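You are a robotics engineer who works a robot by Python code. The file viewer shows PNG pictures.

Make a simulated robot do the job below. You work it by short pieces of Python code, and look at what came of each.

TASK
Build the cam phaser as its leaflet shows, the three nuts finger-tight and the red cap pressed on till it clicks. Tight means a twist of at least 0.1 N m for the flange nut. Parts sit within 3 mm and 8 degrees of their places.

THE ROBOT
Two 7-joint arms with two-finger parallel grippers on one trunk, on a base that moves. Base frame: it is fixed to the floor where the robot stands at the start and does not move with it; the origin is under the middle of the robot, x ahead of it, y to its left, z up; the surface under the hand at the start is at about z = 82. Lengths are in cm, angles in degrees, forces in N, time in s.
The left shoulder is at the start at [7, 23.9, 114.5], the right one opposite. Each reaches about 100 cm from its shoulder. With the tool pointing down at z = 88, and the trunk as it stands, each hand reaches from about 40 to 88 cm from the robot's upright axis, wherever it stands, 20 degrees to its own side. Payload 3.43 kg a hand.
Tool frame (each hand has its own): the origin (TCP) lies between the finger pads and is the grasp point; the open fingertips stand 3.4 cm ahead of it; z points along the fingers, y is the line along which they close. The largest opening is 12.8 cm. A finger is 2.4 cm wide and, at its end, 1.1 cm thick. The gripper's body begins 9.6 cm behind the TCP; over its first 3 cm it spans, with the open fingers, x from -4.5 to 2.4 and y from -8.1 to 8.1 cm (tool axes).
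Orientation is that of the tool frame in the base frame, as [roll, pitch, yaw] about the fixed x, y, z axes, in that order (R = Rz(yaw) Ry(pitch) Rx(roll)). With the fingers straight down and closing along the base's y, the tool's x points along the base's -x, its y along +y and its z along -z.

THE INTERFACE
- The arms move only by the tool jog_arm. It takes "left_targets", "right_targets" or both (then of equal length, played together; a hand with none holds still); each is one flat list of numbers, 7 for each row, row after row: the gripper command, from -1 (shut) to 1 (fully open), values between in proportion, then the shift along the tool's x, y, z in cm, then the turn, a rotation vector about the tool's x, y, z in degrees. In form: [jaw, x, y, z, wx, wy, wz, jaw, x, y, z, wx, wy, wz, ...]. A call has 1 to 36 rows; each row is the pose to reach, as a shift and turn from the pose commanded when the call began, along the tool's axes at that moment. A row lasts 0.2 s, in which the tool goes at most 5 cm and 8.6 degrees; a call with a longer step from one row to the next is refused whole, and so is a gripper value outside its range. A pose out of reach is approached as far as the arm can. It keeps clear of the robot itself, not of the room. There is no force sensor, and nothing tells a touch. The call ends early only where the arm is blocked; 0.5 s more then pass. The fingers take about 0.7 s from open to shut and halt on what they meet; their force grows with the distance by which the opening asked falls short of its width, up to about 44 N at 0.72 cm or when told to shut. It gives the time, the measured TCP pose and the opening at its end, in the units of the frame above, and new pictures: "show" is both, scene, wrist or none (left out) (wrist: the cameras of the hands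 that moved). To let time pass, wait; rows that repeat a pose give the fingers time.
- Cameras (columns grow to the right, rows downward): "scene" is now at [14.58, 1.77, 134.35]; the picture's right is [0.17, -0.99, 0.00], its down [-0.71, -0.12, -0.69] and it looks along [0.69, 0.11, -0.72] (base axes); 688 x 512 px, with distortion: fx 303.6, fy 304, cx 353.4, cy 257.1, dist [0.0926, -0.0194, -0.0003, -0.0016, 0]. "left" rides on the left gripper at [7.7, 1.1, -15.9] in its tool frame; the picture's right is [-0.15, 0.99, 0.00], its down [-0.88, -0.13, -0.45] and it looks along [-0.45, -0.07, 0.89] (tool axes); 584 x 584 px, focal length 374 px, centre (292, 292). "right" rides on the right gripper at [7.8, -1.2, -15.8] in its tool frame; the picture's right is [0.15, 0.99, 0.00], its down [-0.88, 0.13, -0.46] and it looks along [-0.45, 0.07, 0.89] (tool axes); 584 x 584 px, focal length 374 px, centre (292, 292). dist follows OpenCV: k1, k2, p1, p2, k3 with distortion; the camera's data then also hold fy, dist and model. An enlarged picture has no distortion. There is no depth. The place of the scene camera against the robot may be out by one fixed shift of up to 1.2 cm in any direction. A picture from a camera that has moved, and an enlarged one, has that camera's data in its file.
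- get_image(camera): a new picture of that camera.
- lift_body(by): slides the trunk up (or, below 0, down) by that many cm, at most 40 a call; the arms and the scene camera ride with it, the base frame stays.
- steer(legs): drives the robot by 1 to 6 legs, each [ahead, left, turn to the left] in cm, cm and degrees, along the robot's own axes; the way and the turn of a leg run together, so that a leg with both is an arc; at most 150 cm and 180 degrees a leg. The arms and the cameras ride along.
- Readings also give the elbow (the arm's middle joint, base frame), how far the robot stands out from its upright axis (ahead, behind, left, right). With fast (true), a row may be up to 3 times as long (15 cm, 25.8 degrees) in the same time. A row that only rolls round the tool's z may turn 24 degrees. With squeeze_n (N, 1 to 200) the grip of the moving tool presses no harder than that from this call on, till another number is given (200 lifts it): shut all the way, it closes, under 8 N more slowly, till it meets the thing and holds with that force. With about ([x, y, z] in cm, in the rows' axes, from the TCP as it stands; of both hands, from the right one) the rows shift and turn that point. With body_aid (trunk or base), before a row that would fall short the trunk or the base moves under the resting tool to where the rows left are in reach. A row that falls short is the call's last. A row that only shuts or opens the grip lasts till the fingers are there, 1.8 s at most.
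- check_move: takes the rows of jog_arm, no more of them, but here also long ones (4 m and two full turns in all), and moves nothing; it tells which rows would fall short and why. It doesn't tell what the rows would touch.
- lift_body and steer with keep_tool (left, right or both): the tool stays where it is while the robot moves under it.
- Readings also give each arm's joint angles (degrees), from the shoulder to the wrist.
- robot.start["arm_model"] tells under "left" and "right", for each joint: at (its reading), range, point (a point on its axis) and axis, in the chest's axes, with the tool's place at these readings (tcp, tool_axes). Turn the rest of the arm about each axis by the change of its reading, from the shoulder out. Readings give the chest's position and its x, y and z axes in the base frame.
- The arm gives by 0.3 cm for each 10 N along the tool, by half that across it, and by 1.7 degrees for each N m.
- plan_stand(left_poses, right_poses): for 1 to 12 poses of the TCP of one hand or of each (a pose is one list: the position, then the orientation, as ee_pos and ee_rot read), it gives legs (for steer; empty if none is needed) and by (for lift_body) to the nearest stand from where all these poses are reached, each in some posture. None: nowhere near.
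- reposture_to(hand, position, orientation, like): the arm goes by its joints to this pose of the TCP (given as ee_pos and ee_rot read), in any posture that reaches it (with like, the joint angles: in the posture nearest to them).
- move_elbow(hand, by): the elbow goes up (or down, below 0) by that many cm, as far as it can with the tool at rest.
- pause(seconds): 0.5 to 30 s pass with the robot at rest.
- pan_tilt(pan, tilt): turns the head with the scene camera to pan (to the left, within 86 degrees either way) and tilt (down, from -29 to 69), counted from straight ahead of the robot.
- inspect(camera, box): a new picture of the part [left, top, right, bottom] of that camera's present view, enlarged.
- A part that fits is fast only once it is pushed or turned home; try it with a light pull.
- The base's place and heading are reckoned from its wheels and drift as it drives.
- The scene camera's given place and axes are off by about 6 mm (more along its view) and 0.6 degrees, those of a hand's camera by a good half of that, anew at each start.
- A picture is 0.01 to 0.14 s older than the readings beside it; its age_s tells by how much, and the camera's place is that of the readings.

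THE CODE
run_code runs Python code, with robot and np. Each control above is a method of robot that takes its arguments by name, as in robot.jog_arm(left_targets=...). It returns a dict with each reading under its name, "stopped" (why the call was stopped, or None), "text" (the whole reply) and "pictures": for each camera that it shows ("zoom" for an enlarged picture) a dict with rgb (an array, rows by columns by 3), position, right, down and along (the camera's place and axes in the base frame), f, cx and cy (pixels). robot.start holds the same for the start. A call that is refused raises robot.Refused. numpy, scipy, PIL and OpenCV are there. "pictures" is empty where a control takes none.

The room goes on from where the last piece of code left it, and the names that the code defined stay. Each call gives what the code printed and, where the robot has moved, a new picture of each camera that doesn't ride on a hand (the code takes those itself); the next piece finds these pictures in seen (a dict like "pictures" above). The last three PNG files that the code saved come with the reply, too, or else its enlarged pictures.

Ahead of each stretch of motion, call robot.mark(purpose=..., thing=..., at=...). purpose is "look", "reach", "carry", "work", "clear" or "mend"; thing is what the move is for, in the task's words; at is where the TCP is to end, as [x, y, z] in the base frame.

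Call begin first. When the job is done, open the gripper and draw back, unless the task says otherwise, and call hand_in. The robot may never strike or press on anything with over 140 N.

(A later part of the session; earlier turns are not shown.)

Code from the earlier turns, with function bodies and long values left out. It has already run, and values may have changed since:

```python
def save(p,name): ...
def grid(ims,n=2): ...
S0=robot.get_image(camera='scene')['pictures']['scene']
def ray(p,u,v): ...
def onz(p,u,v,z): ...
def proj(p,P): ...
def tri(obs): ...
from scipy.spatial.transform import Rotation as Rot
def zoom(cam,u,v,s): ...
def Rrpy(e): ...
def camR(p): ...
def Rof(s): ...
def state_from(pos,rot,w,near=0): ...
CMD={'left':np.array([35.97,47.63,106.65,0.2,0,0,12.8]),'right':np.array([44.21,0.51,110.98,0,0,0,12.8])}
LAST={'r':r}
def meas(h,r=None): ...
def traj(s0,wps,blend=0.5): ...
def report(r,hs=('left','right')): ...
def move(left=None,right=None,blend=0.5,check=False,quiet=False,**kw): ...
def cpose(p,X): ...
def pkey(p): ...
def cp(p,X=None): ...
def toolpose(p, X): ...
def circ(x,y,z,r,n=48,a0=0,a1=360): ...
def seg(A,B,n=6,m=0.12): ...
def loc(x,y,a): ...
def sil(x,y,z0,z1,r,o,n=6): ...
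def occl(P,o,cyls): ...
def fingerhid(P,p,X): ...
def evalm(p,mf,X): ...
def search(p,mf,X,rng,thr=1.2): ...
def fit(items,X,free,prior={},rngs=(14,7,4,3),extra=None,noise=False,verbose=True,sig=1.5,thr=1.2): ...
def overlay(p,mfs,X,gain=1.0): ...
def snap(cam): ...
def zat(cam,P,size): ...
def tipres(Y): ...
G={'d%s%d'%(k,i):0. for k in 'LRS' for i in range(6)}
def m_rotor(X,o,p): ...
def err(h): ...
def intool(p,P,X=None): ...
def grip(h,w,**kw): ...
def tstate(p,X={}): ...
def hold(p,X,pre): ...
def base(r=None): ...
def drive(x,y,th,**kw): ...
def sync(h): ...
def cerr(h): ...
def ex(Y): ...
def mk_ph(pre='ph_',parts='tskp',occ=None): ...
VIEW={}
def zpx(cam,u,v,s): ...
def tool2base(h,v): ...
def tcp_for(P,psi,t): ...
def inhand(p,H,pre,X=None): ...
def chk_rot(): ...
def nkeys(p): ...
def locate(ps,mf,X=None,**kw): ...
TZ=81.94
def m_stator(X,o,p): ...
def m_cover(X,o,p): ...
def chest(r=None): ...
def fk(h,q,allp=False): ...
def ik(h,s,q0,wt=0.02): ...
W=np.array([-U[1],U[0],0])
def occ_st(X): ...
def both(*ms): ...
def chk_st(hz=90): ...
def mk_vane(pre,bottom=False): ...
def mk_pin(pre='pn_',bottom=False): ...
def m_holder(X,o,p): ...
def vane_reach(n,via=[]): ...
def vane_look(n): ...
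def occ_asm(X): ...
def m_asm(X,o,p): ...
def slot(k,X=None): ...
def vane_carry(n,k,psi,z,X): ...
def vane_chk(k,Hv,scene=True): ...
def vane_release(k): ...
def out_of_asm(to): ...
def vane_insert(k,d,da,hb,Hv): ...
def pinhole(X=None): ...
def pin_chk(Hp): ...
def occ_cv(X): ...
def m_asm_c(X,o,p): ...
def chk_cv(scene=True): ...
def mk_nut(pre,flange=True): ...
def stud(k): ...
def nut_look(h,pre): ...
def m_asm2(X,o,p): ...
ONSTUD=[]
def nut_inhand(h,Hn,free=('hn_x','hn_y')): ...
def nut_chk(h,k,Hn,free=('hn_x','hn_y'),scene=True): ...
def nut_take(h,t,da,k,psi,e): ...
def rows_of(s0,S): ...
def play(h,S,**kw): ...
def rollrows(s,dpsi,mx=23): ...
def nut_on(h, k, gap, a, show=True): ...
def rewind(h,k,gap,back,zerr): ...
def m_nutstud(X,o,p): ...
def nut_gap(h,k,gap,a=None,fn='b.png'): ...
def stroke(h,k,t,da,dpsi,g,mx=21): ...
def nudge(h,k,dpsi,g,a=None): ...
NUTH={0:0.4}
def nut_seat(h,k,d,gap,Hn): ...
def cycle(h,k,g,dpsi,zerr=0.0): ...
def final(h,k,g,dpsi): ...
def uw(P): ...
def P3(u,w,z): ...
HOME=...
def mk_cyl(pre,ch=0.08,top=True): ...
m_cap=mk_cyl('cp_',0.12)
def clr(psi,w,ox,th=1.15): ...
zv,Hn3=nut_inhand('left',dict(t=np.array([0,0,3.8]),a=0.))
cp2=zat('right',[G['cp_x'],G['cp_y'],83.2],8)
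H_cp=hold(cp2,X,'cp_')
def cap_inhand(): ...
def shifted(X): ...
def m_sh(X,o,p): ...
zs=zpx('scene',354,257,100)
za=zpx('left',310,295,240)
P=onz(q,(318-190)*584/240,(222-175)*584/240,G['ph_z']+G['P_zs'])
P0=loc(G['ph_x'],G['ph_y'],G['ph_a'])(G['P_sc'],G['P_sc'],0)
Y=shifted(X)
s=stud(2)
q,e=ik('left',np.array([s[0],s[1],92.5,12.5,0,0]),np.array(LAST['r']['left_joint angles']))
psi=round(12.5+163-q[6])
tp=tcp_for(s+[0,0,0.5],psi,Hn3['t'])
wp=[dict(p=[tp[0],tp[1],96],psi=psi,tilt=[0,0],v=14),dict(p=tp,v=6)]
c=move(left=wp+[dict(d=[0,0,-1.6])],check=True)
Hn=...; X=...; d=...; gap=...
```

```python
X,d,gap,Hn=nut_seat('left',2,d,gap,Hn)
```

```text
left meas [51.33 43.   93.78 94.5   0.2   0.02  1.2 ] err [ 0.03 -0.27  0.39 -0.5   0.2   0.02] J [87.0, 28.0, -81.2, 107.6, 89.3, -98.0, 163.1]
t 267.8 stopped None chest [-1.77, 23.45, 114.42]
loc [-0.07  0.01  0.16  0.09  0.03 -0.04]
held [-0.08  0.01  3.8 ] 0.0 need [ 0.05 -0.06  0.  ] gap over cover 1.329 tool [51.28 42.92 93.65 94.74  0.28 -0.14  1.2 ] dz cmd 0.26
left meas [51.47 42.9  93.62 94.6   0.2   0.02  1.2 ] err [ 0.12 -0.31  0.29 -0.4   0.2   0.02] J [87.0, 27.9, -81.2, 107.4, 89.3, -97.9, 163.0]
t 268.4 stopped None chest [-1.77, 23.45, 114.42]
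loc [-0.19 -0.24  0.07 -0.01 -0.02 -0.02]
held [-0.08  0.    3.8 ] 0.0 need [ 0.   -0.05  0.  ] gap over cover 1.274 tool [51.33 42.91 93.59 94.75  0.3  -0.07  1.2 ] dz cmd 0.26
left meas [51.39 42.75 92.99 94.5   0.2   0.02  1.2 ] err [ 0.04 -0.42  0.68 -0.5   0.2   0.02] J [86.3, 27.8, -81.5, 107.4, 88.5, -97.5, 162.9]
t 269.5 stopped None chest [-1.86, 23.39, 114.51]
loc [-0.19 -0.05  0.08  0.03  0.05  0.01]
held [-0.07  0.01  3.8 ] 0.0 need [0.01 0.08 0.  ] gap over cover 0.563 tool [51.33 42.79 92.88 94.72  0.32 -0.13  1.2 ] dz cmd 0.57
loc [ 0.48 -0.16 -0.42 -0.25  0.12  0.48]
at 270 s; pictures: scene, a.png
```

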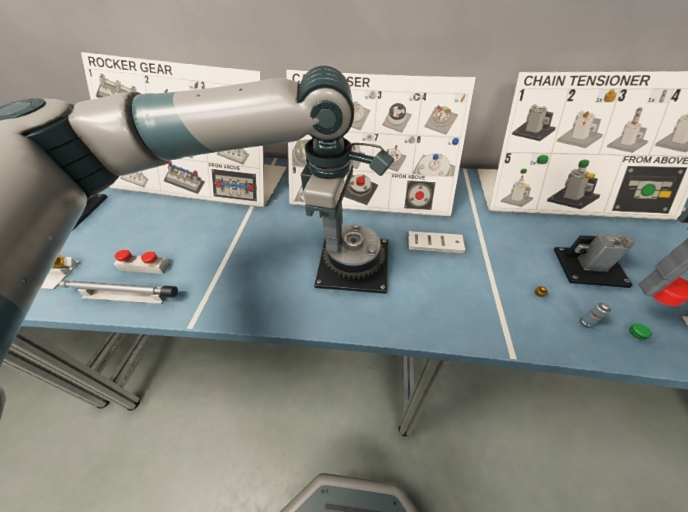

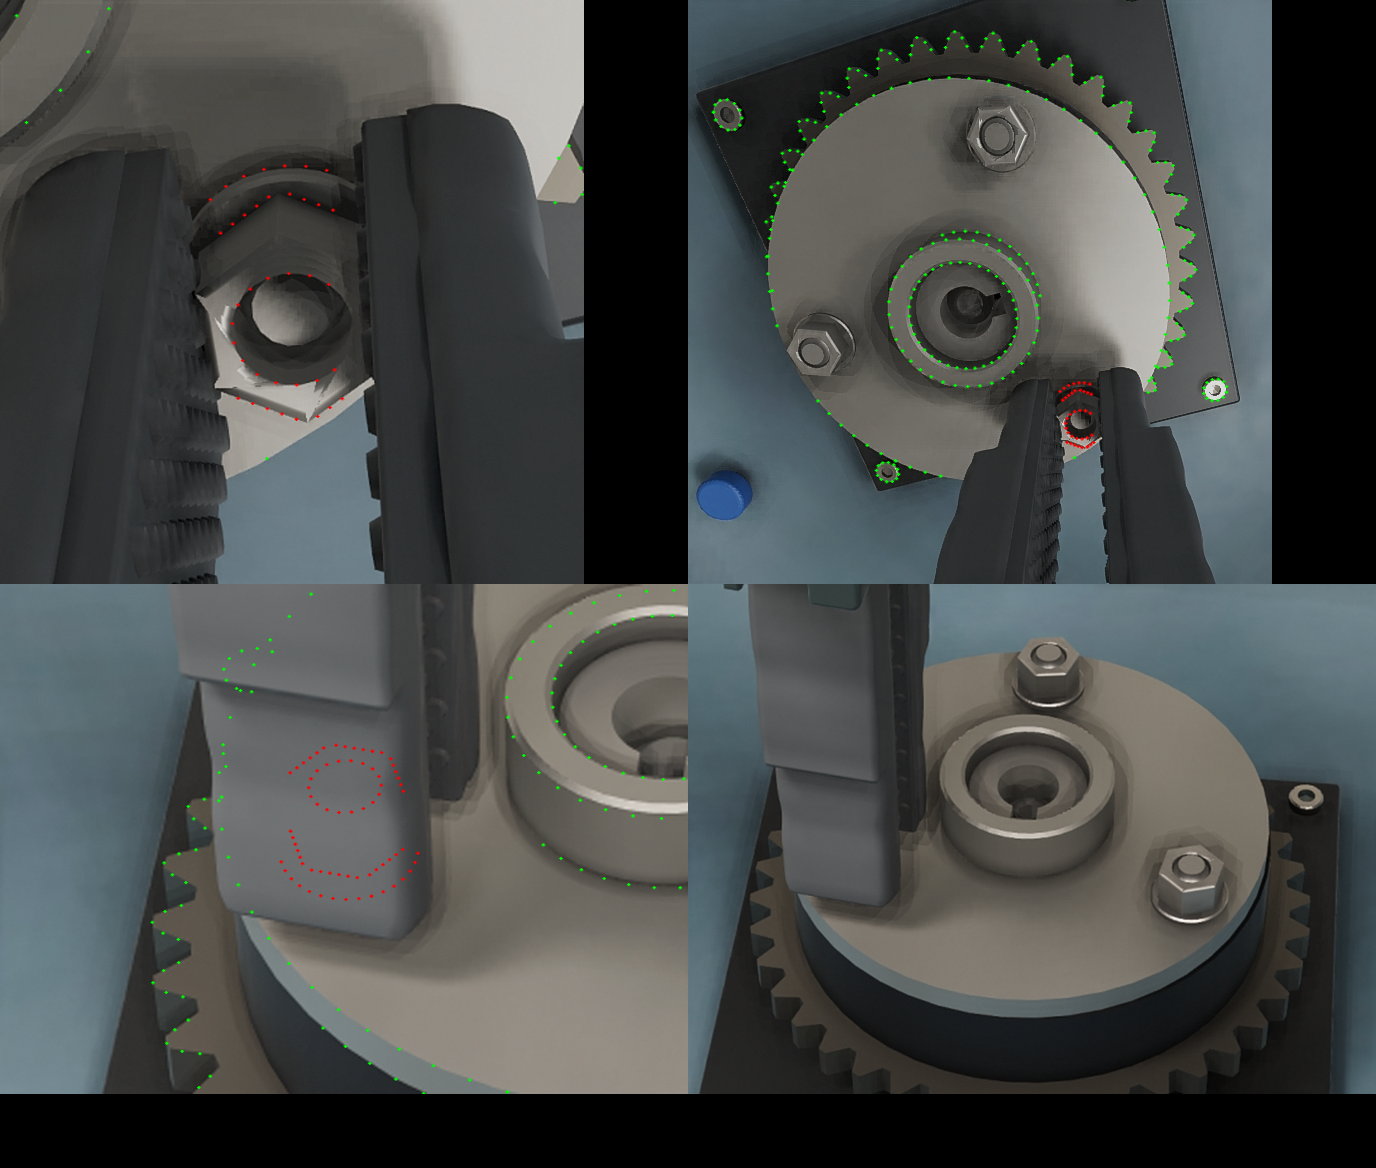

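```python
def rewind(h,k,gap,back,zerr,w=1.95):
    s=CMD[h].copy(); S=[]; zt=G['cv_z']+G['cv_h']+3.4-(zerr+ZE[h])
    s[2]=zt+gap+0.36; s[6]=w; S+=[s.copy(),s.copy()]
    for f in(.55,1): q=s.copy(); q[2]=s[2]+(zt+1.7-s[2])*f; S.append(q)
    S+=rollrows(S[-1],back); top=S[-1]
    for f in(.4,.8,1): q=top.copy(); q[2]=top[2]+(s[2]-top[2])*f; S.append(q)
    r=play(h,S); report(r,[h])
ZE={'left':0.2,'right':0.}
robot.mark(purpose='work',thing='flange nut',at=[*stud(2)[:2],92.3])
r=play('left',rollrows(CMD['left'].copy(),-300,21)); report(r,['left']); tot=300
t,da,g=nut_gap('left',2,0.315,fn='a.png')
ok=abs(g-0.315)<0.05 and abs(da)<5
if ok:
    t,da,g,ok=cycle('left',2,g,300); tot+=300
print(tot,ok)
```

```text
left meas [  51.41   42.81   92.71 -205.      0.1    -0.27    1.2 ] err [ 0.06 -0.36  0.4   0.    0.1  -0.27] J [87.6, 28.2, -83.4, 107.4, 89.3, -95.7, -136.9]
t 273.3 stopped None chest [-1.82, 23.39, 114.46]
loc [ 0.07 -0.07 -0.01 -0.02 -0.08  0.18]
nut in tool [-0.14 -0.    3.92] da -3.5 gap 0.315 heading 31.8 off [-0.   -0.01] err [ 0.08 -0.29  0.45  0.33  0.08 -0.23]
left meas [51.39 42.78 92.62 94.9   0.07  0.31  1.95] err [ 0.04 -0.39  0.11 -0.1   0.07  0.31] J [88.8, 28.1, -84.9, 107.0, 90.4, -94.7, 162.9]
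t 278.1 stopped None chest [-1.61, 23.5, 114.26]
loc [-0.15 -0.1   0.08 -0.02  0.05  0.02]
nut in tool [-0.09  0.07  3.85] da 0.4 gap 0.313 heading 35.4 off [ 0.   -0.01] err [ 0.07 -0.32  0.18  0.    0.19  0.29]
left meas [  51.37   42.93   92.51 -205.3     0.27   -0.13    1.24] err [ 0.08 -0.3  -0.   -0.3   0.27 -0.13] J [88.6, 28.4, -85.2, 107.7, 89.6, -94.3, -136.9]
t 283.2 stopped None chest [-1.62, 23.51, 114.48]
loc [-0.06 -0.13  0.02 -0.04 -0.09  0.09]
nut in tool [-0.08 -0.    3.82] da -3.3 gap 0.215 heading 31.7 off [-0.   -0.01] err [ 0.09 -0.34  0.05 -0.04  0.24 -0.19]
600 True
at 283 s; pictures: scene, b.png, a.png
```

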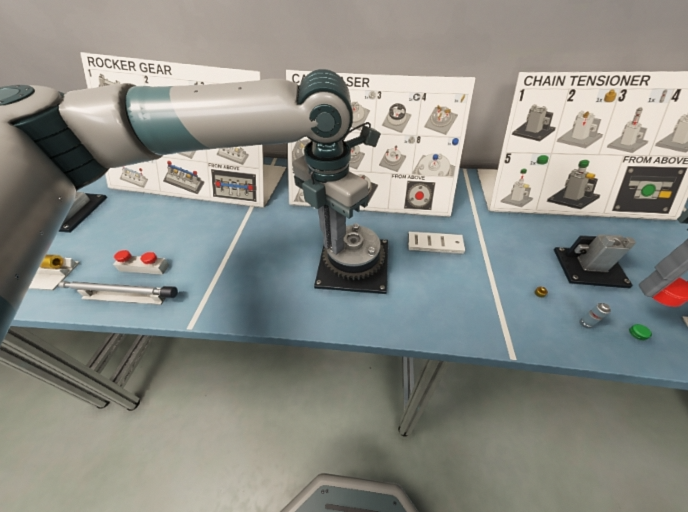

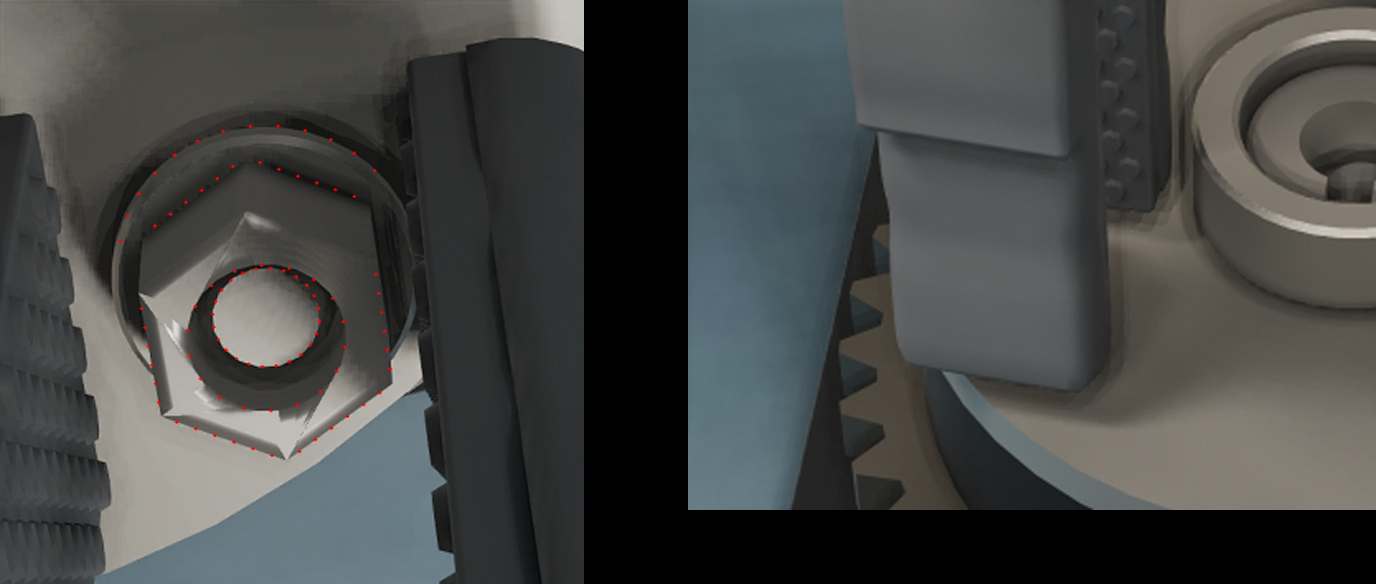

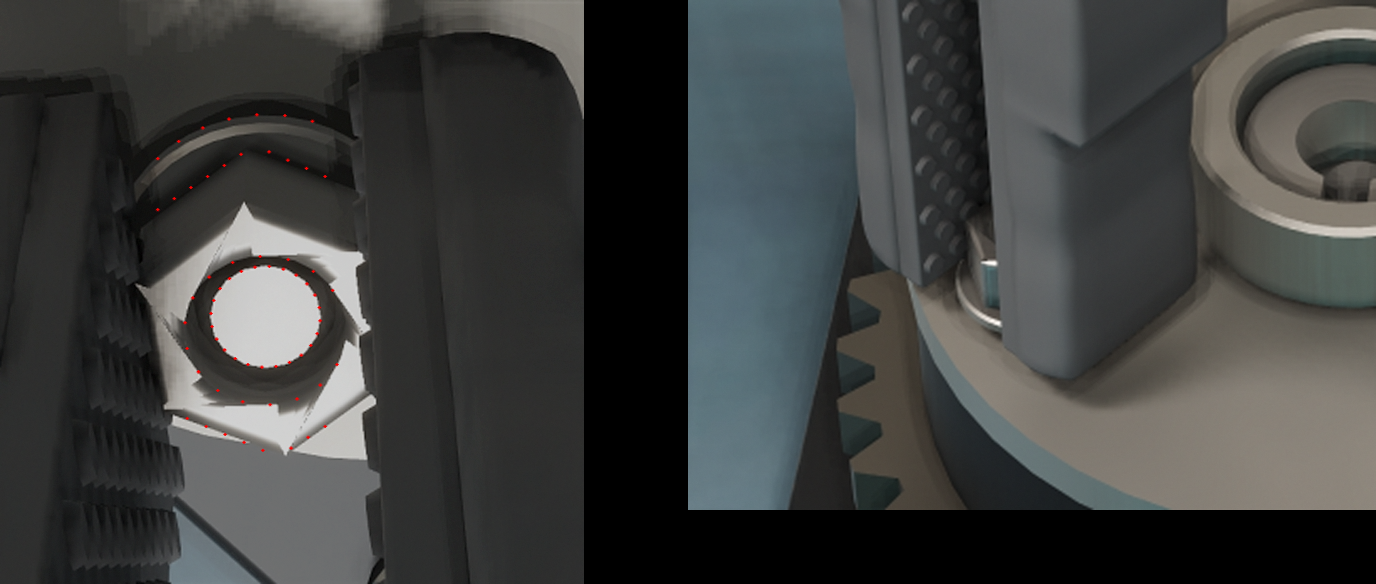

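```python
ZE['left']=0.15
for i in range(2):
    if not ok: break
    t,da,g,ok=cycle('left',2,g,300); tot+=300
print(tot,ok)
if ok:
    VIEW['blue_a']=None
    t,da,g=final('left',2,g,269)
```

```text
left meas [51.53 42.93 92.67 94.9   0.09  0.11  1.94] err [ 0.24 -0.3   0.21 -0.1   0.09  0.11] J [90.5, 28.4, -87.0, 107.2, 91.2, -92.9, 162.9]
t 288.1 stopped None chest [-1.66, 23.61, 114.19]
loc [-0.01 -0.12  0.17 -0.03  0.03 -0.03]
nut in tool [0.   0.09 3.96] da 0.1 gap 0.208 heading 35.1 off [-0.   -0.02] err [ 0.13 -0.29  0.22 -0.    0.14  0.07]
left meas [  51.25   42.89   92.63 -205.1     0.18    0.14    1.25] err [ 0.03 -0.33  0.17 -0.1   0.18  0.14] J [89.6, 28.4, -86.0, 107.6, 90.6, -93.8, -136.8]
t 293.4 stopped None chest [-1.62, 23.64, 114.21]
loc [ 0.02 -0.04  0.16  0.01 -0.06  0.02]
nut in tool [ 0.06 -0.    3.93] da 0.1 gap 0.104 heading 35.1 off [-0.   -0.01] err [ 0.06 -0.27  0.1  -0.03  0.2   0.09]
left meas [51.53 43.02 92.63 94.7   0.19  0.12  1.91] err [ 0.31 -0.2   0.28 -0.3   0.19  0.12] J [92.1, 28.4, -89.7, 107.4, 92.0, -90.9, 162.9]
t 298.7 stopped None chest [-1.68, 23.53, 114.38]
loc [ 0.01 -0.12  0.07 -0.01  0.    0.03]
nut in tool [0.02 0.01 4.  ] da 0.3 gap 0.106 heading 35.2 off [-0.   -0.01] err [ 0.12 -0.27  0.27 -0.09  0.3   0.11]
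left meas [  51.29   42.91   92.41 -205.5     0.04    0.09    1.23] err [ 0.07 -0.31  0.06 -0.5   0.04  0.09] J [89.8, 28.5, -87.1, 107.6, 90.6, -92.7, -137.2]
t 303.7 stopped None chest [-1.7, 23.47, 114.49]
loc [-0.01 -0.05  0.03  0.   -0.11  0.29]
nut in tool [ 0.01 -0.01  3.88] da 0.1 gap 0.002 heading 35.2 off [-0.   -0.01] err [ 0.1  -0.28  0.06  0.03  0.08  0.12]
1200 True
left meas [51.38 43.1  92.51 94.7  -0.01  0.1   1.93] err [ 0.16 -0.12  0.24 -0.3  -0.01  0.1 ] J [93.7, 28.6, -92.9, 107.6, 92.7, -87.9, 162.7]
t 309.0 stopped None chest [-1.8, 23.49, 114.96]
loc [-0.19 -0.16 -0.   -0.01  0.06  0.02]
nut in tool [ 0.07 -0.09  3.87] da 0.1 gap 0.001 heading 35.0 off [ 0.   -0.01] err [ 0.03 -0.22  0.13 -0.14  0.08  0.17]
left meas [  51.41   43.01   92.26 -174.1     0.1     0.01    1.28] err [ 0.12 -0.16 -0.01 -0.1   0.1   0.01] J [91.5, 28.5, -90.0, 107.7, 91.1, -90.2, -105.7]
t 314.3 stopped None chest [-1.76, 23.5, 114.92]
loc [-0.   -0.08  0.17  0.03 -0.09  0.02]
nut in tool [-0.05 -0.    3.88] da 11.1 gap -0.084 heading 17.3 off [-0.   -0.01] err [ 0.07 -0.24  0.05  0.15  0.18 -0.11]
at 314 s; pictures: scene, b.png, a.png
```

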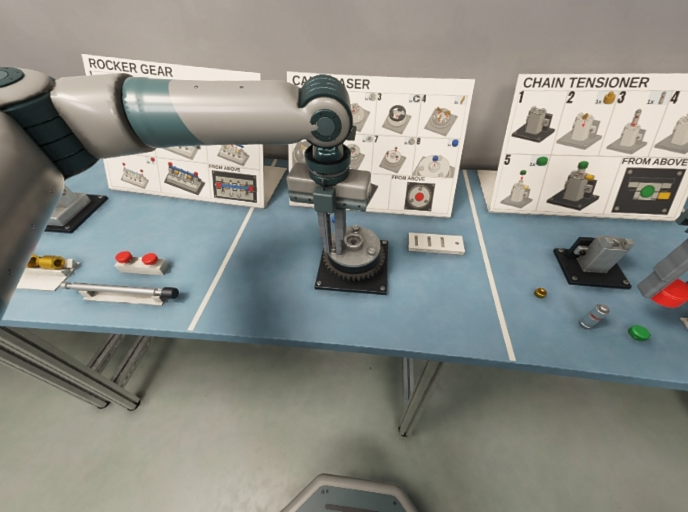

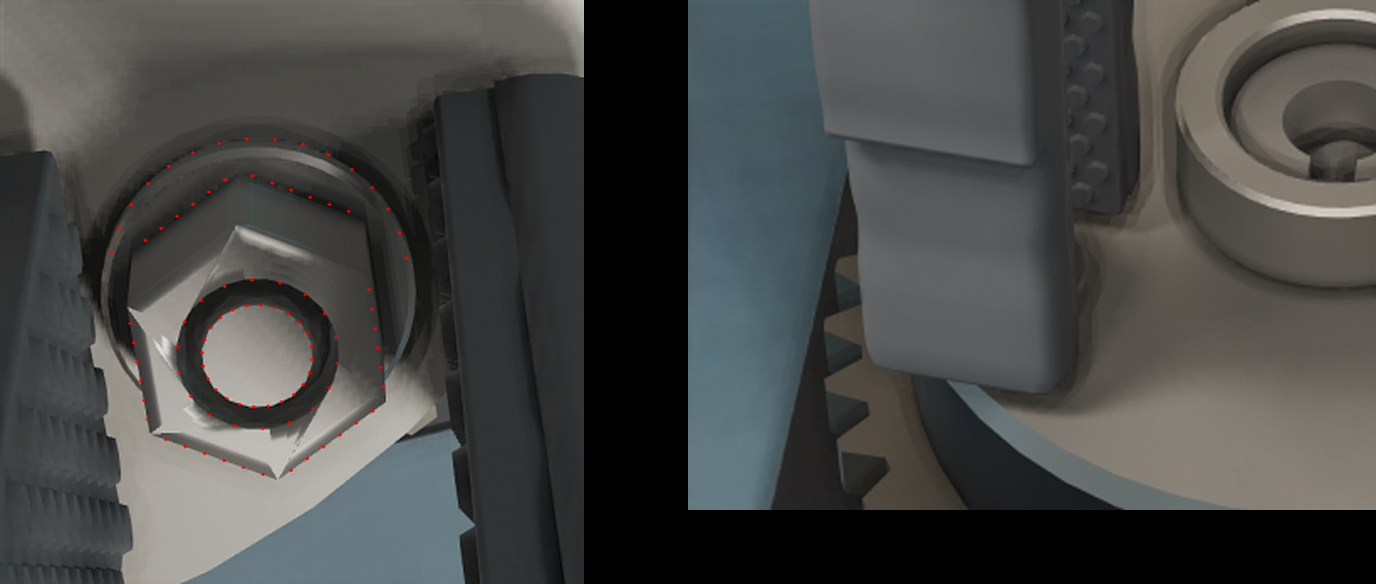

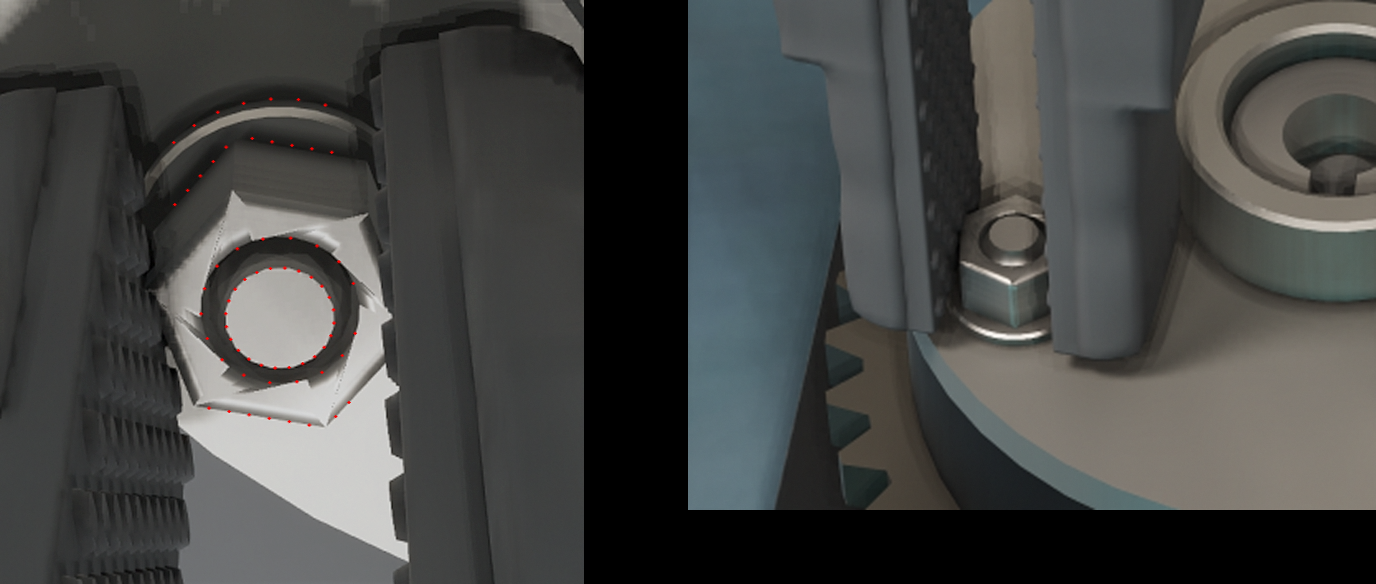

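```python
ONSTUD.append(2); NUTH[2]=17.3
zs=zat('scene',[G['ph_x'],G['ph_y'],88],16); X=locate([zs],m_asm2,rngs=(20,12,6,4,3))
bs=zpx('scene',336,219,40); l8=zpx('scene',432,160,60)
P=onz(cp(bs),344,255,82.8); print(P)
bl=zat('left',P,6)
save(grid([bs['rgb'],l8['rgb'],bl['rgb'],VIEW['blue_l']['rgb']]),'a.png')
```

```text
loc [ 0.46 -0.15 -0.43 -0.25  0.11  0.47]
[66.68 48.2  82.8 ]
at 314 s; pictures: a.png
```

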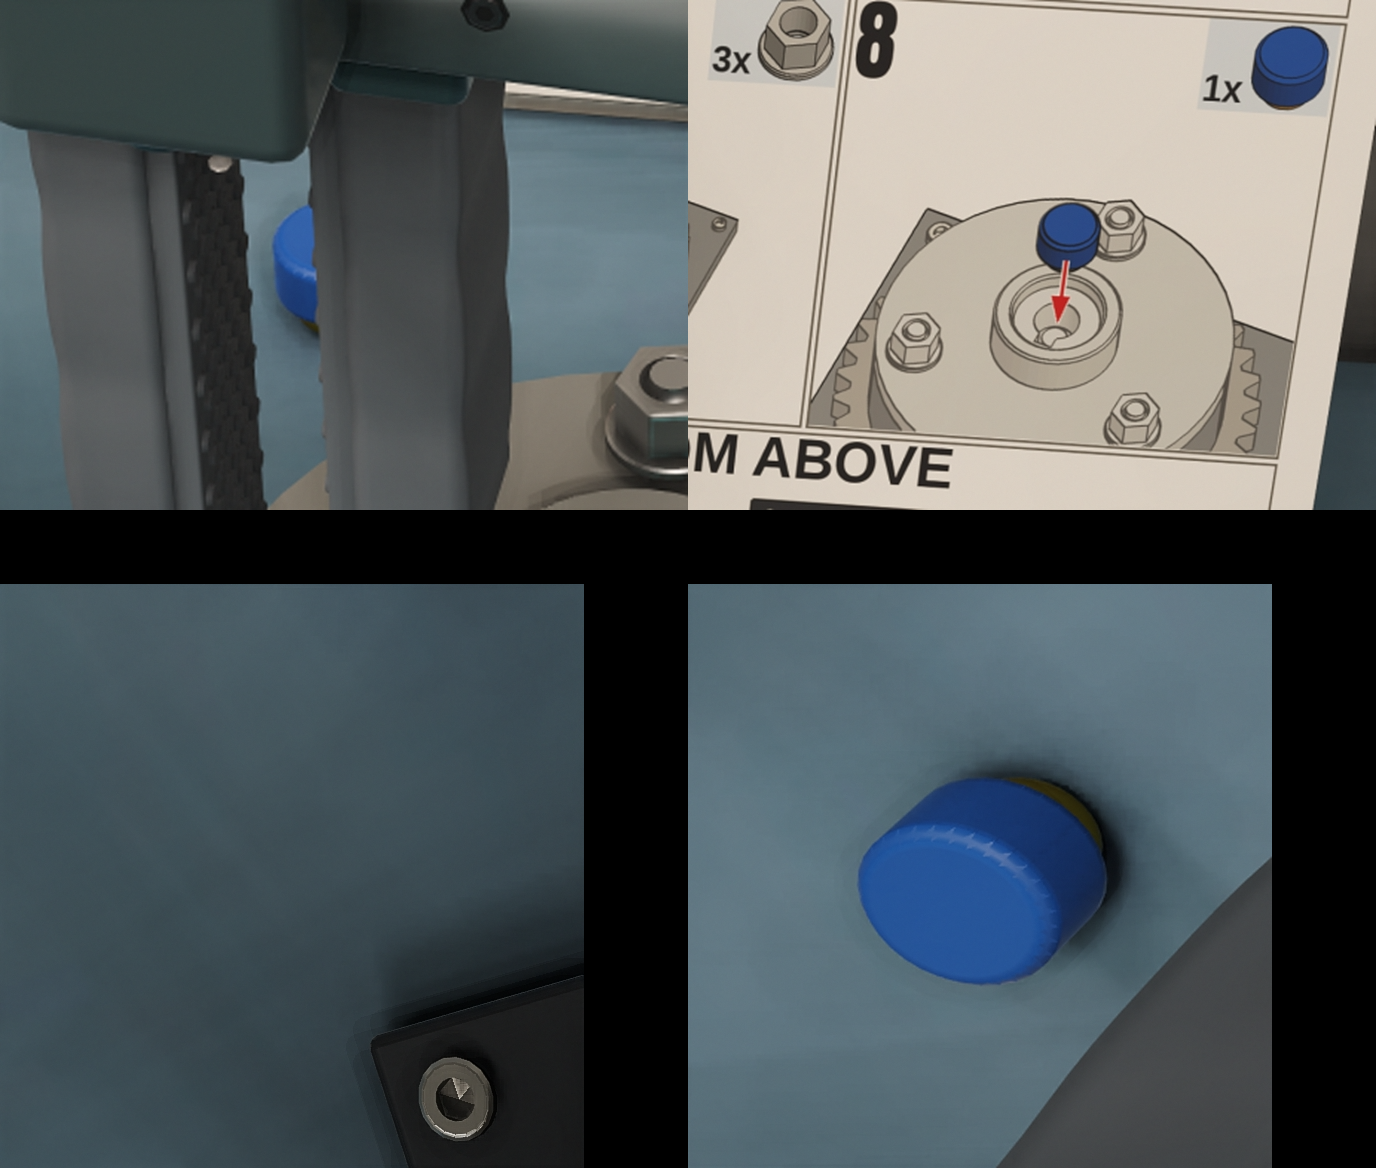

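```python
b0=onz(S0,148,221,TZ); o,dd=ray(S0,117,85); tt=((b0-o)@W)/(dd@W); print('leaflet',uw(b0),uw(o+dd*tt))
robot.mark(purpose='clear',thing='flange nut',at=[*stud(2)[:2],95.5])
s=CMD['left'].copy(); s[6]=1.7; S=[s.copy(),s.copy()]
for dz in(0.8,2.2,3.2): q=s.copy(); q[2]+=dz; S.append(q)
play('left',S,squeeze_n=200)
PB=np.array([66.6,48.15,0]); robot.mark(purpose='reach',thing='blue plug',at=[66.6,48.15,86.2])
wp=[dict(p=[58,46.5,95.5],psi=-10,w=4,om=90),dict(p=PB+[0,0,91.5],psi=11.6,v=12,om=90)]
c=move(left=wp,check=True)
if 'every' in c['text']:
    move(left=wp,fast=True); print(cerr('left'))
    zs=zat('scene',[G['ph_x'],G['ph_y'],88],16); X=locate([zs],m_asm2,rngs=(20,12,6,4,3))
    bs=zat('scene',PB+[0,0,82.8],6); bl=zat('left',PB+[0,0,82.8],5)
    save(grid([bs['rgb'],bl['rgb'],zs['rgb'],snap('left')['rgb']]),'a.png')
```

```text
leaflet [80.84 48.34 81.94] [ 97.04  48.34 108.36]
16 rows: every row is in reach
left meas [66.73 47.83 91.6  11.2  -0.04  0.2   4.02] err [ 0.13 -0.32  0.1  -0.4  -0.04  0.2 ] J [92.6, 19.6, -94.3, 71.2, 93.3, -87.6, 51.9]
t 320.0 stopped None chest [-1.69, 23.46, 115.26]
[ 0.24 -0.23 -0.1  -0.17  0.13  0.2 ]
loc [ 0.48 -0.12 -0.44 -0.27  0.11  0.46]
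at 320 s; pictures: scene, a.png
```

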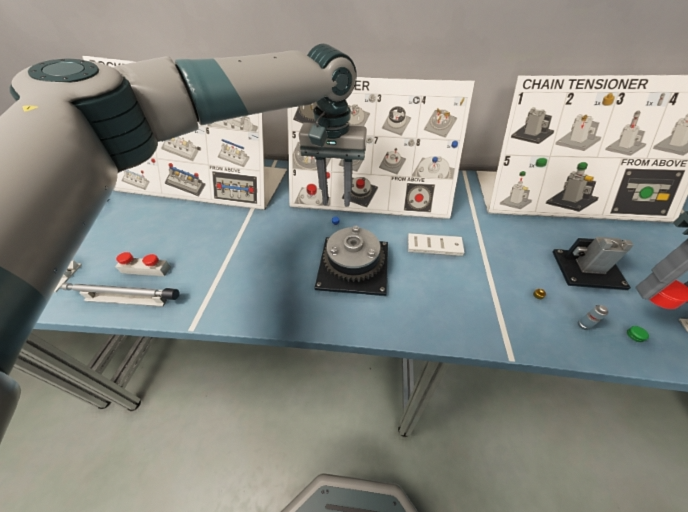

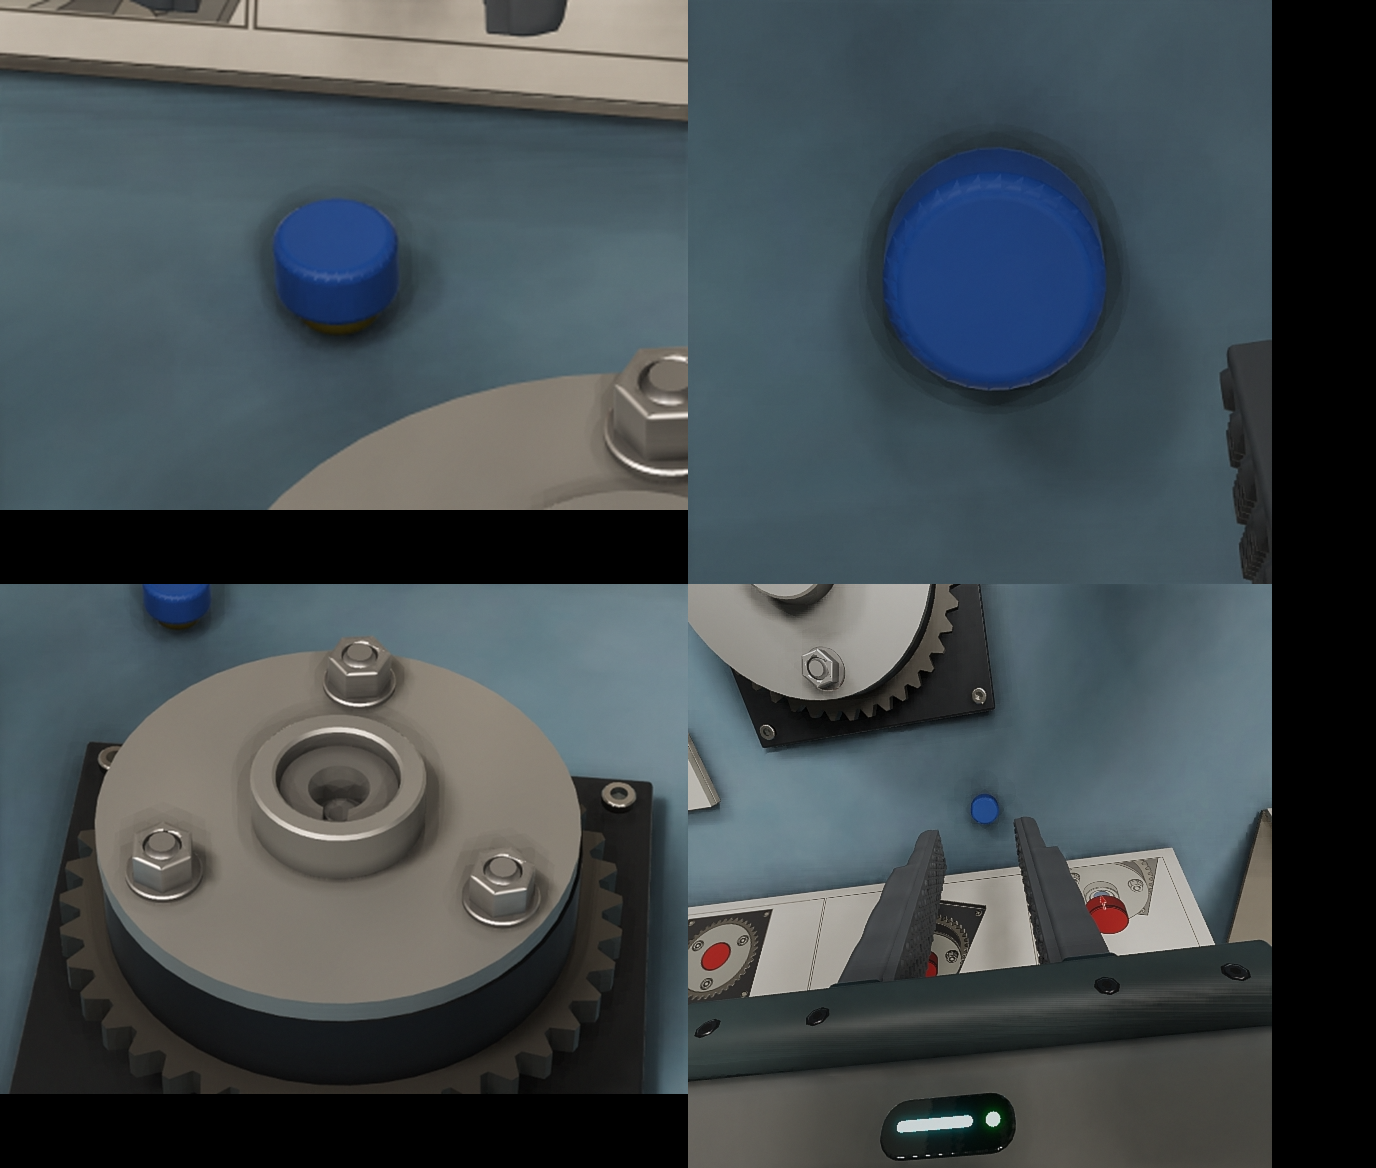

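```python
def mk_plug(pre,stem=True):
    def m(X,o,p):
        x,y,z=[X[pre+k] for k in 'xyz']; R,h,b0=X['B_R'],X['B_h'],X['B_b']; b=np.degrees(np.arctan2(o[1]-y,o[0]-x))
        C=[circ(x,y,z+h-.07,R-.035,30,b+92,b+268),circ(x,y,z+b0+.07,R-.035,20,b-70,b+70)]+sil(x,y,z+b0+.15,z+h-.2,R,o,5)
        if stem: C.append(circ(x,y,z+0.04,X['B_r'],12,b-45,b+45))
        return C,[(x,y,R-.03,z+b0+.05,z+h-.05)]
    return m
m_pl=mk_plug('bp_')
P,e=tri([(cp(bs),336,235),(cp(bl),995-688,282)]); print(P,e)
X=dict(G); X.update(bp_x=P[0],bp_y=P[1],bp_z=TZ,B_R=.95,B_h=P[2]-TZ,B_b=.65,B_r=.65)
zb_=zpx('left',150,80,200); X=locate([zb_],m_asm2,X,rngs=(10,6,4,3))
pr={k:(G[k],0.03) for k in nkeys(bs)}
X=fit([(bs,m_pl),(bl,m_pl),(zb_,m_asm2)],X,['bp_x','bp_y','B_R','B_h','B_b','B_r'],rngs=(14,8,4,3),noise=True,extra=lambda Y:[(Y[k]-m)/s for k,(m,s) in pr.items()])
print(intool(bl,[X['bp_x'],X['bp_y'],TZ],X),tstate(bl,X)-CMD['left'])
save(grid([overlay(bs,m_pl,X,1.5),overlay(bl,m_pl,X,1.5)]),'a.png')
```

```text
[66.32 48.21 83.46] [0.048, 0.048]
loc [ 0.05  0.05  0.06 -0.07 -0.   -0.1 ]
bp_x=66.408(0.030) bp_y=48.276(0.023) B_R=0.964(0.005) B_h=1.455(0.067) B_b=0.430(0.063) B_r=0.644(0.065)
  pts/med px [(69, 0.35), (58, 0.2), (41, 1.04)]
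[0.4 0.4 9.4] [ 0.3  -0.21 -0.16 -0.28  0.1   0.13  0.02]
at 320 s; pictures: a.png
```

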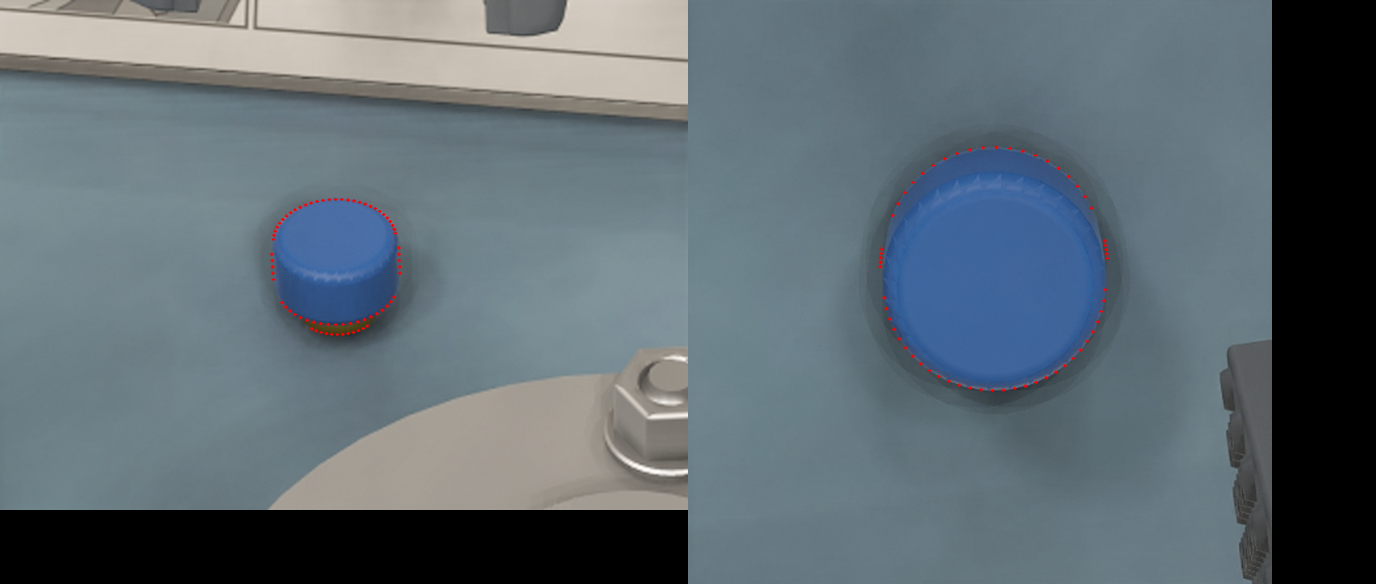

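```python
G.update(X); t=intool(bl,[X['bp_x'],X['bp_y'],TZ],X)
dmove=tool2base('left',[t[0],t[1],0])+[0,0,86.25-(CMD['left'][2]-0.03)]
move(left=[dict(d=dmove*[1,1,0.6],w=3.4,v=10),dict(d=dmove*[0,0,.4],v=6)])
bl2=zat('left',[G['bp_x'],G['bp_y'],82.9],5); bs2=zat('scene',[G['bp_x'],G['bp_y'],83.3],7)
zb2=zpx('left',150,70,200); zs=zat('scene',[G['ph_x'],G['ph_y'],88],16); X=locate([zs],m_asm2,rngs=(20,12,6,4,3))
X=locate([bl2],m_pl,X,rngs=(25,12,6))
pr={k:(G[k],0.03) for k in nkeys(bs)+nkeys(bs2)}
X=fit([(bs,m_pl),(bl,m_pl),(zb_,m_asm2),(bl2,m_pl),(zb2,m_asm2)],X,['bp_x','bp_y','B_R','B_h','B_b'],rngs=(12,8,4,3),noise=True,extra=lambda Y:[(Y[k]-m)/s for k,(m,s) in pr.items()])
t=intool(bl2,[X['bp_x'],X['bp_y'],TZ+X['B_h']],X); print('top in tool',t,tstate(bl2,X)-CMD['left'])
def m_tips(h,p0):
    def m(X,o,p):
        tp,Rt=toolpose(p0,X); w=p0['w']/2; C=[]
        for s in(1,-1): C.append(seg(tp+Rt@[1.16,s*w,3.4],tp+Rt@[1.16,s*(w+.9),3.4],6,0)); C.append(seg(tp+Rt@[1.16,s*w,3.4],tp+Rt@[1.16,s*w,1.4],8,0))
        return C,[]
    return m
save(grid([overlay(bs2,[m_pl,m_tips('left',bl2)],X,1.3),overlay(bl2,m_pl,X,1.5)]),'a.png')
```

```text
left meas [66.3  48.09 86.38 11.2   0.06  0.22  3.43] err [ 0.17 -0.37  0.1  -0.4   0.06  0.22] J [88.9, 20.2, -96.4, 72.2, 91.0, -83.3, 52.4]
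t 321.6 stopped None chest [-1.61, 23.52, 115.23]
loc [ 0.47 -0.14 -0.43 -0.26  0.11  0.48]
loc [-0.02  0.18 -0.17  0.04 -0.02 -0.  ]
bp_x=66.463(0.016) bp_y=48.272(0.015) B_R=0.969(0.003) B_h=1.457(0.013) B_b=0.435(0.013)
  pts/med px [(69, 0.31), (58, 0.17), (42, 0.96), (58, 0.28), (15, 0.64)]
top in tool [-0.04 -0.07  2.8 ] [ 0.29 -0.14 -0.09 -0.09  0.2   0.36  0.03]
at 322 s; pictures: scene, a.png
```

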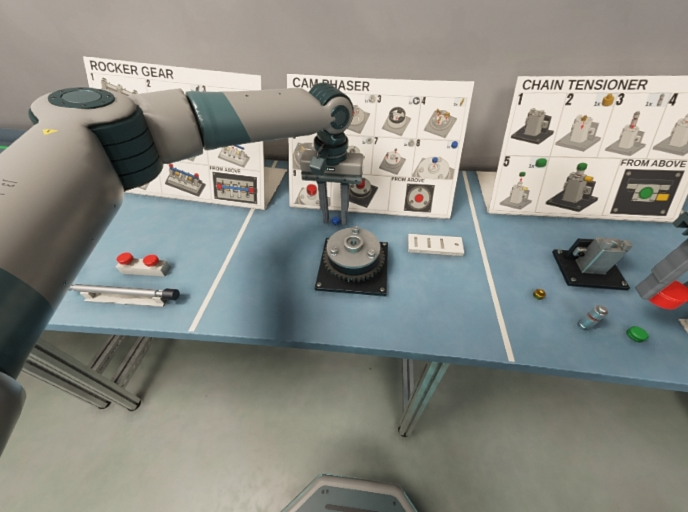

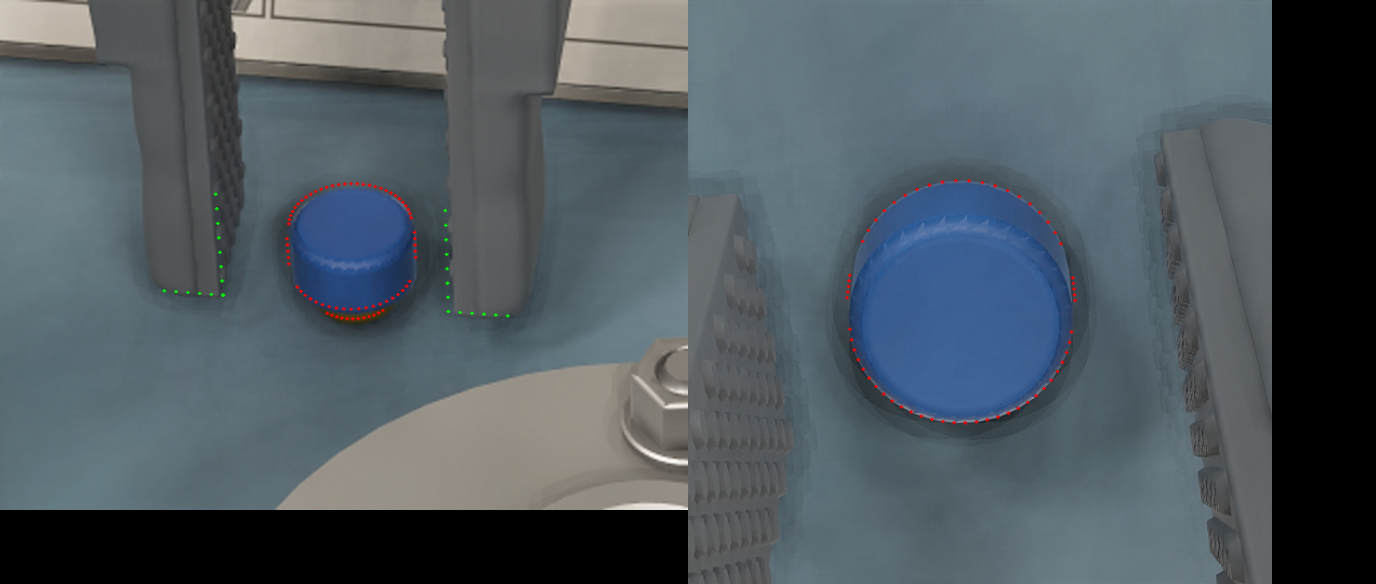

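```python
G.update(X)
move(left=[dict(d=tool2base('left',[0,-0.06,0.02]),w=2.6,t=0.3)],blend=0.1,quiet=True); grip('left',0,squeeze_n=22)
m_hb=mk_plug('hb_',False); m_hb2=mk_plug('hb_',True)
def plug_inhand(Hb):
    s=tstate(snap('left')); zv=zat('left',s[:3]-[0,0,3.3],5); X=fit([(zv,m_hb)],inhand(zv,Hb,'hb_'),['hb_x','hb_y'],rngs=(16,8,4,3),verbose=False); return zv,hold(zv,X,'hb_')
zv,Hb=plug_inhand(dict(t=np.array([0,0,2.82+G['B_h']]),a=0.)); print(Hb)
def m_asm3(X,o,p):
    C,cy=m_asm2(X,o,p); zt=X['ro_z']+X['ro_ht']
    if X.get('hb_on'): cy.append((X['hb_x'],X['hb_y'],1.05,X['hb_z'],X['hb_z']+1.5))
    return C,cy
def m_bore(X,o,p):
    zt=X['ro_z']+X['ro_ht']; return [circ(X['ro_x'],X['ro_y'],zt,X['ro_rb'],24,X['ro_a']+30,X['ro_a']+330),circ(X['ro_x'],X['ro_y'],zt,X['ro_Rh'],36)],[]
Y=fit([(zs,m_bore)],X,['ro_x','ro_y'],rngs=(4,3)); print(G['ro_x'],G['ro_y'],G['cv_x'],G['cv_y'],G['ph_x'],G['ph_y'])
if 1.75<LAST['r']['left_gripper_width']<2.0:
    tp=tcp_for([G['ro_x'],G['ro_y'],90.3],11.6,Hb['t']); robot.mark(purpose='carry',thing='blue plug',at=(tp-[0,0,1.2]).tolist()); tp=tp-[0.12,-0.26,0.12]
    move(left=[dict(z=92,v=14),dict(p=[62.5,45.5,96],v=16),dict(p=[tp[0],tp[1],96],v=16),dict(p=tp,v=6)])
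    def plug_chk(Hb):
        zv,Hb=plug_inhand(Hb); za=zat('left',[G['ph_x'],G['ph_y'],87.5],17); X=inhand(zv,Hb,'hb_'); X['hb_on']=1
        X=locate([za],m_asm3,X,rngs=(12,6,4,3)); X=inhand(zv,Hb,'hb_',X)
        d=np.array([G['ro_x']-X['hb_x'],G['ro_y']-X['hb_y'],0]); hb=X['hb_z']-G['ro_z']-G['ro_ht']; ts=tstate(zv,X)
        print('held',Hb['t'],'need',d,'stem end above hub %.2f'%hb,'tool',ts,'dz cmd %.2f'%(ts[2]-CMD['left'][2]))
        zs=zat('scene',[G['ph_x'],G['ph_y'],88],16); zs2=zat('scene',[G['ph_x'],G['ph_y'],90],6); X=locate([zs],m_asm3,X,rngs=(20,12,6,4,3))
        save(grid([overlay(zv,[m_hb2,m_asm3,m_bore],X,1.3),overlay(zs2,[m_hb2,m_asm3,m_bore],X,1.3)]),'a.png'); return X,d,hb,Hb
    X,d,hb,Hb=plug_chk(Hb)
```

```text
left meas [66.35 48.19 86.37 11.2   0.08  0.12  1.76] err [ 0.21 -0.21  0.11 -0.4   0.08  0.12] J [88.8, 20.3, -96.3, 72.2, 90.9, -83.3, 52.4]
t 323.1 stopped None chest [-1.62, 23.51, 115.23]
{'t': array([-0.06, -0.01,  4.28]), 'a': np.float64(0.0)}
ro_x=54.190(0.010) ro_y=39.710(0.008)
  pts/med px [(46, 0.25)]
54.20833020720536 39.71437867508366 54.230216463342835 39.73829942735682 54.24 39.675000000000004
left meas [54.15 39.83 94.59 11.2  -0.06  0.29  1.76] err [ 0.12 -0.14  0.13 -0.4  -0.06  0.29] J [96.5, 22.9, -93.6, 100.7, 95.8, -87.8, 77.9]
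t 325.7 stopped None chest [-1.65, 23.29, 114.94]
loc [-0.21  0.12  0.03  0.12  0.1  -0.12]
held [-0.06 -0.01  4.28] need [ 0.08 -0.02  0.  ] stem end above hub 0.83 tool [54.09 39.72 94.63 11.38  0.03  0.36  1.76] dz cmd 0.17
loc [ 0.48 -0.14 -0.45 -0.25  0.11  0.49]
at 326 s; pictures: scene, a.png
```

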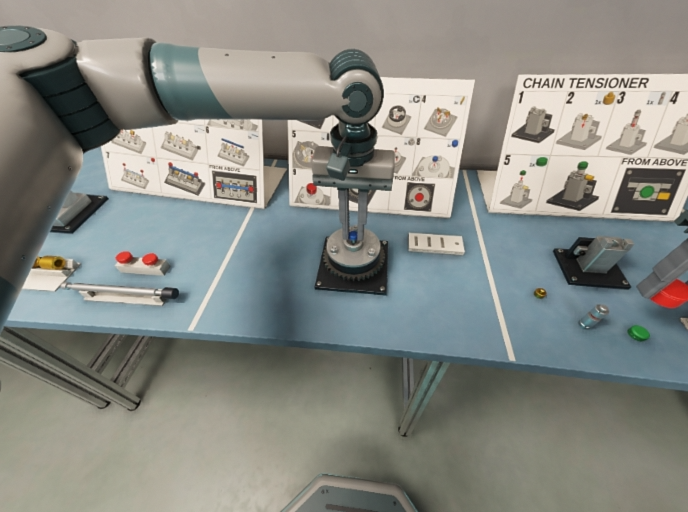

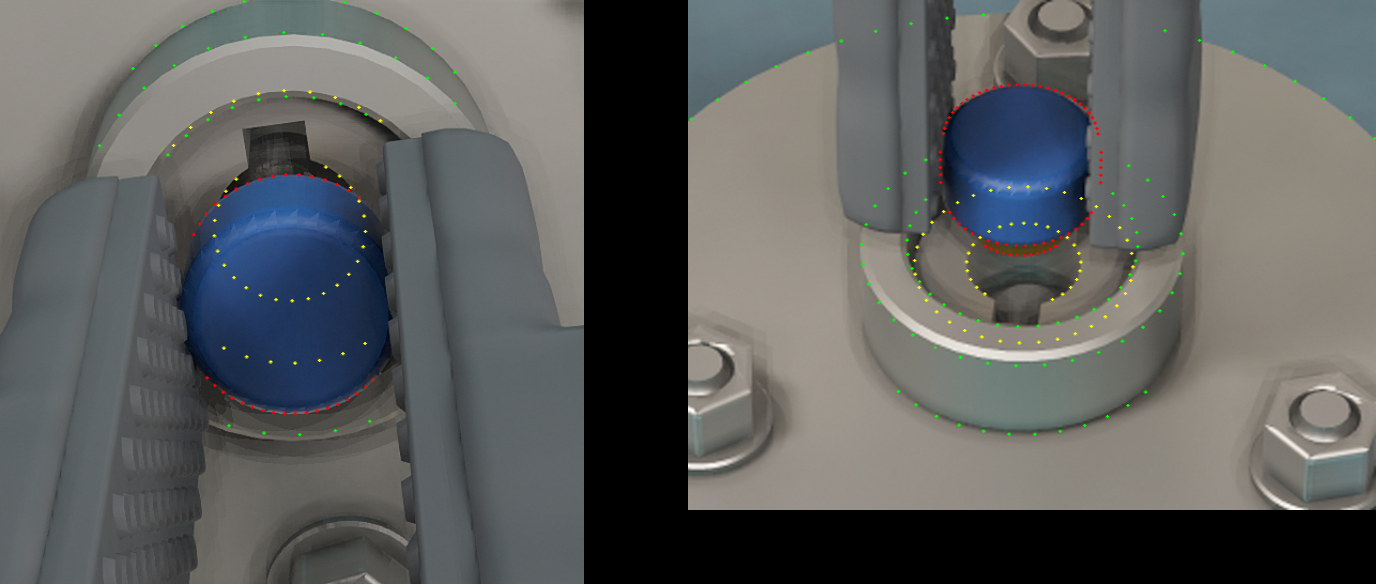

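```python
move(left=[dict(d=d+[0,0,-(hb-0.17)],v=2)],blend=0.3); X,d,hb,Hb=plug_chk(Hb)
if np.linalg.norm(d)<0.07:
    move(left=[dict(d=d*0.7+[0,0,-0.1],v=1.5),dict(d=[0,0,-(hb+0.44+0.15)+0.1],v=1.5)],blend=0.3); X,d,hb,Hb=plug_chk(Hb)
```

```text
left meas [54.26 39.63 94.   11.2  -0.06  0.29  1.76] err [ 0.15 -0.32  0.21 -0.4  -0.06  0.29] J [96.0, 22.7, -93.9, 100.3, 95.2, -87.4, 77.6]
t 326.8 stopped None chest [-1.65, 23.29, 114.94]
loc [-0.13  0.11  0.03  0.06  0.11  0.05]
held [-0.06 -0.01  4.28] need [-0.1  -0.01  0.  ] stem end above hub 0.17 tool [54.27 39.72 93.96 11.33  0.02  0.28  1.76] dz cmd 0.17
loc [ 0.49 -0.14 -0.42 -0.26  0.12  0.48]
at 327 s; pictures: scene, a.png
```

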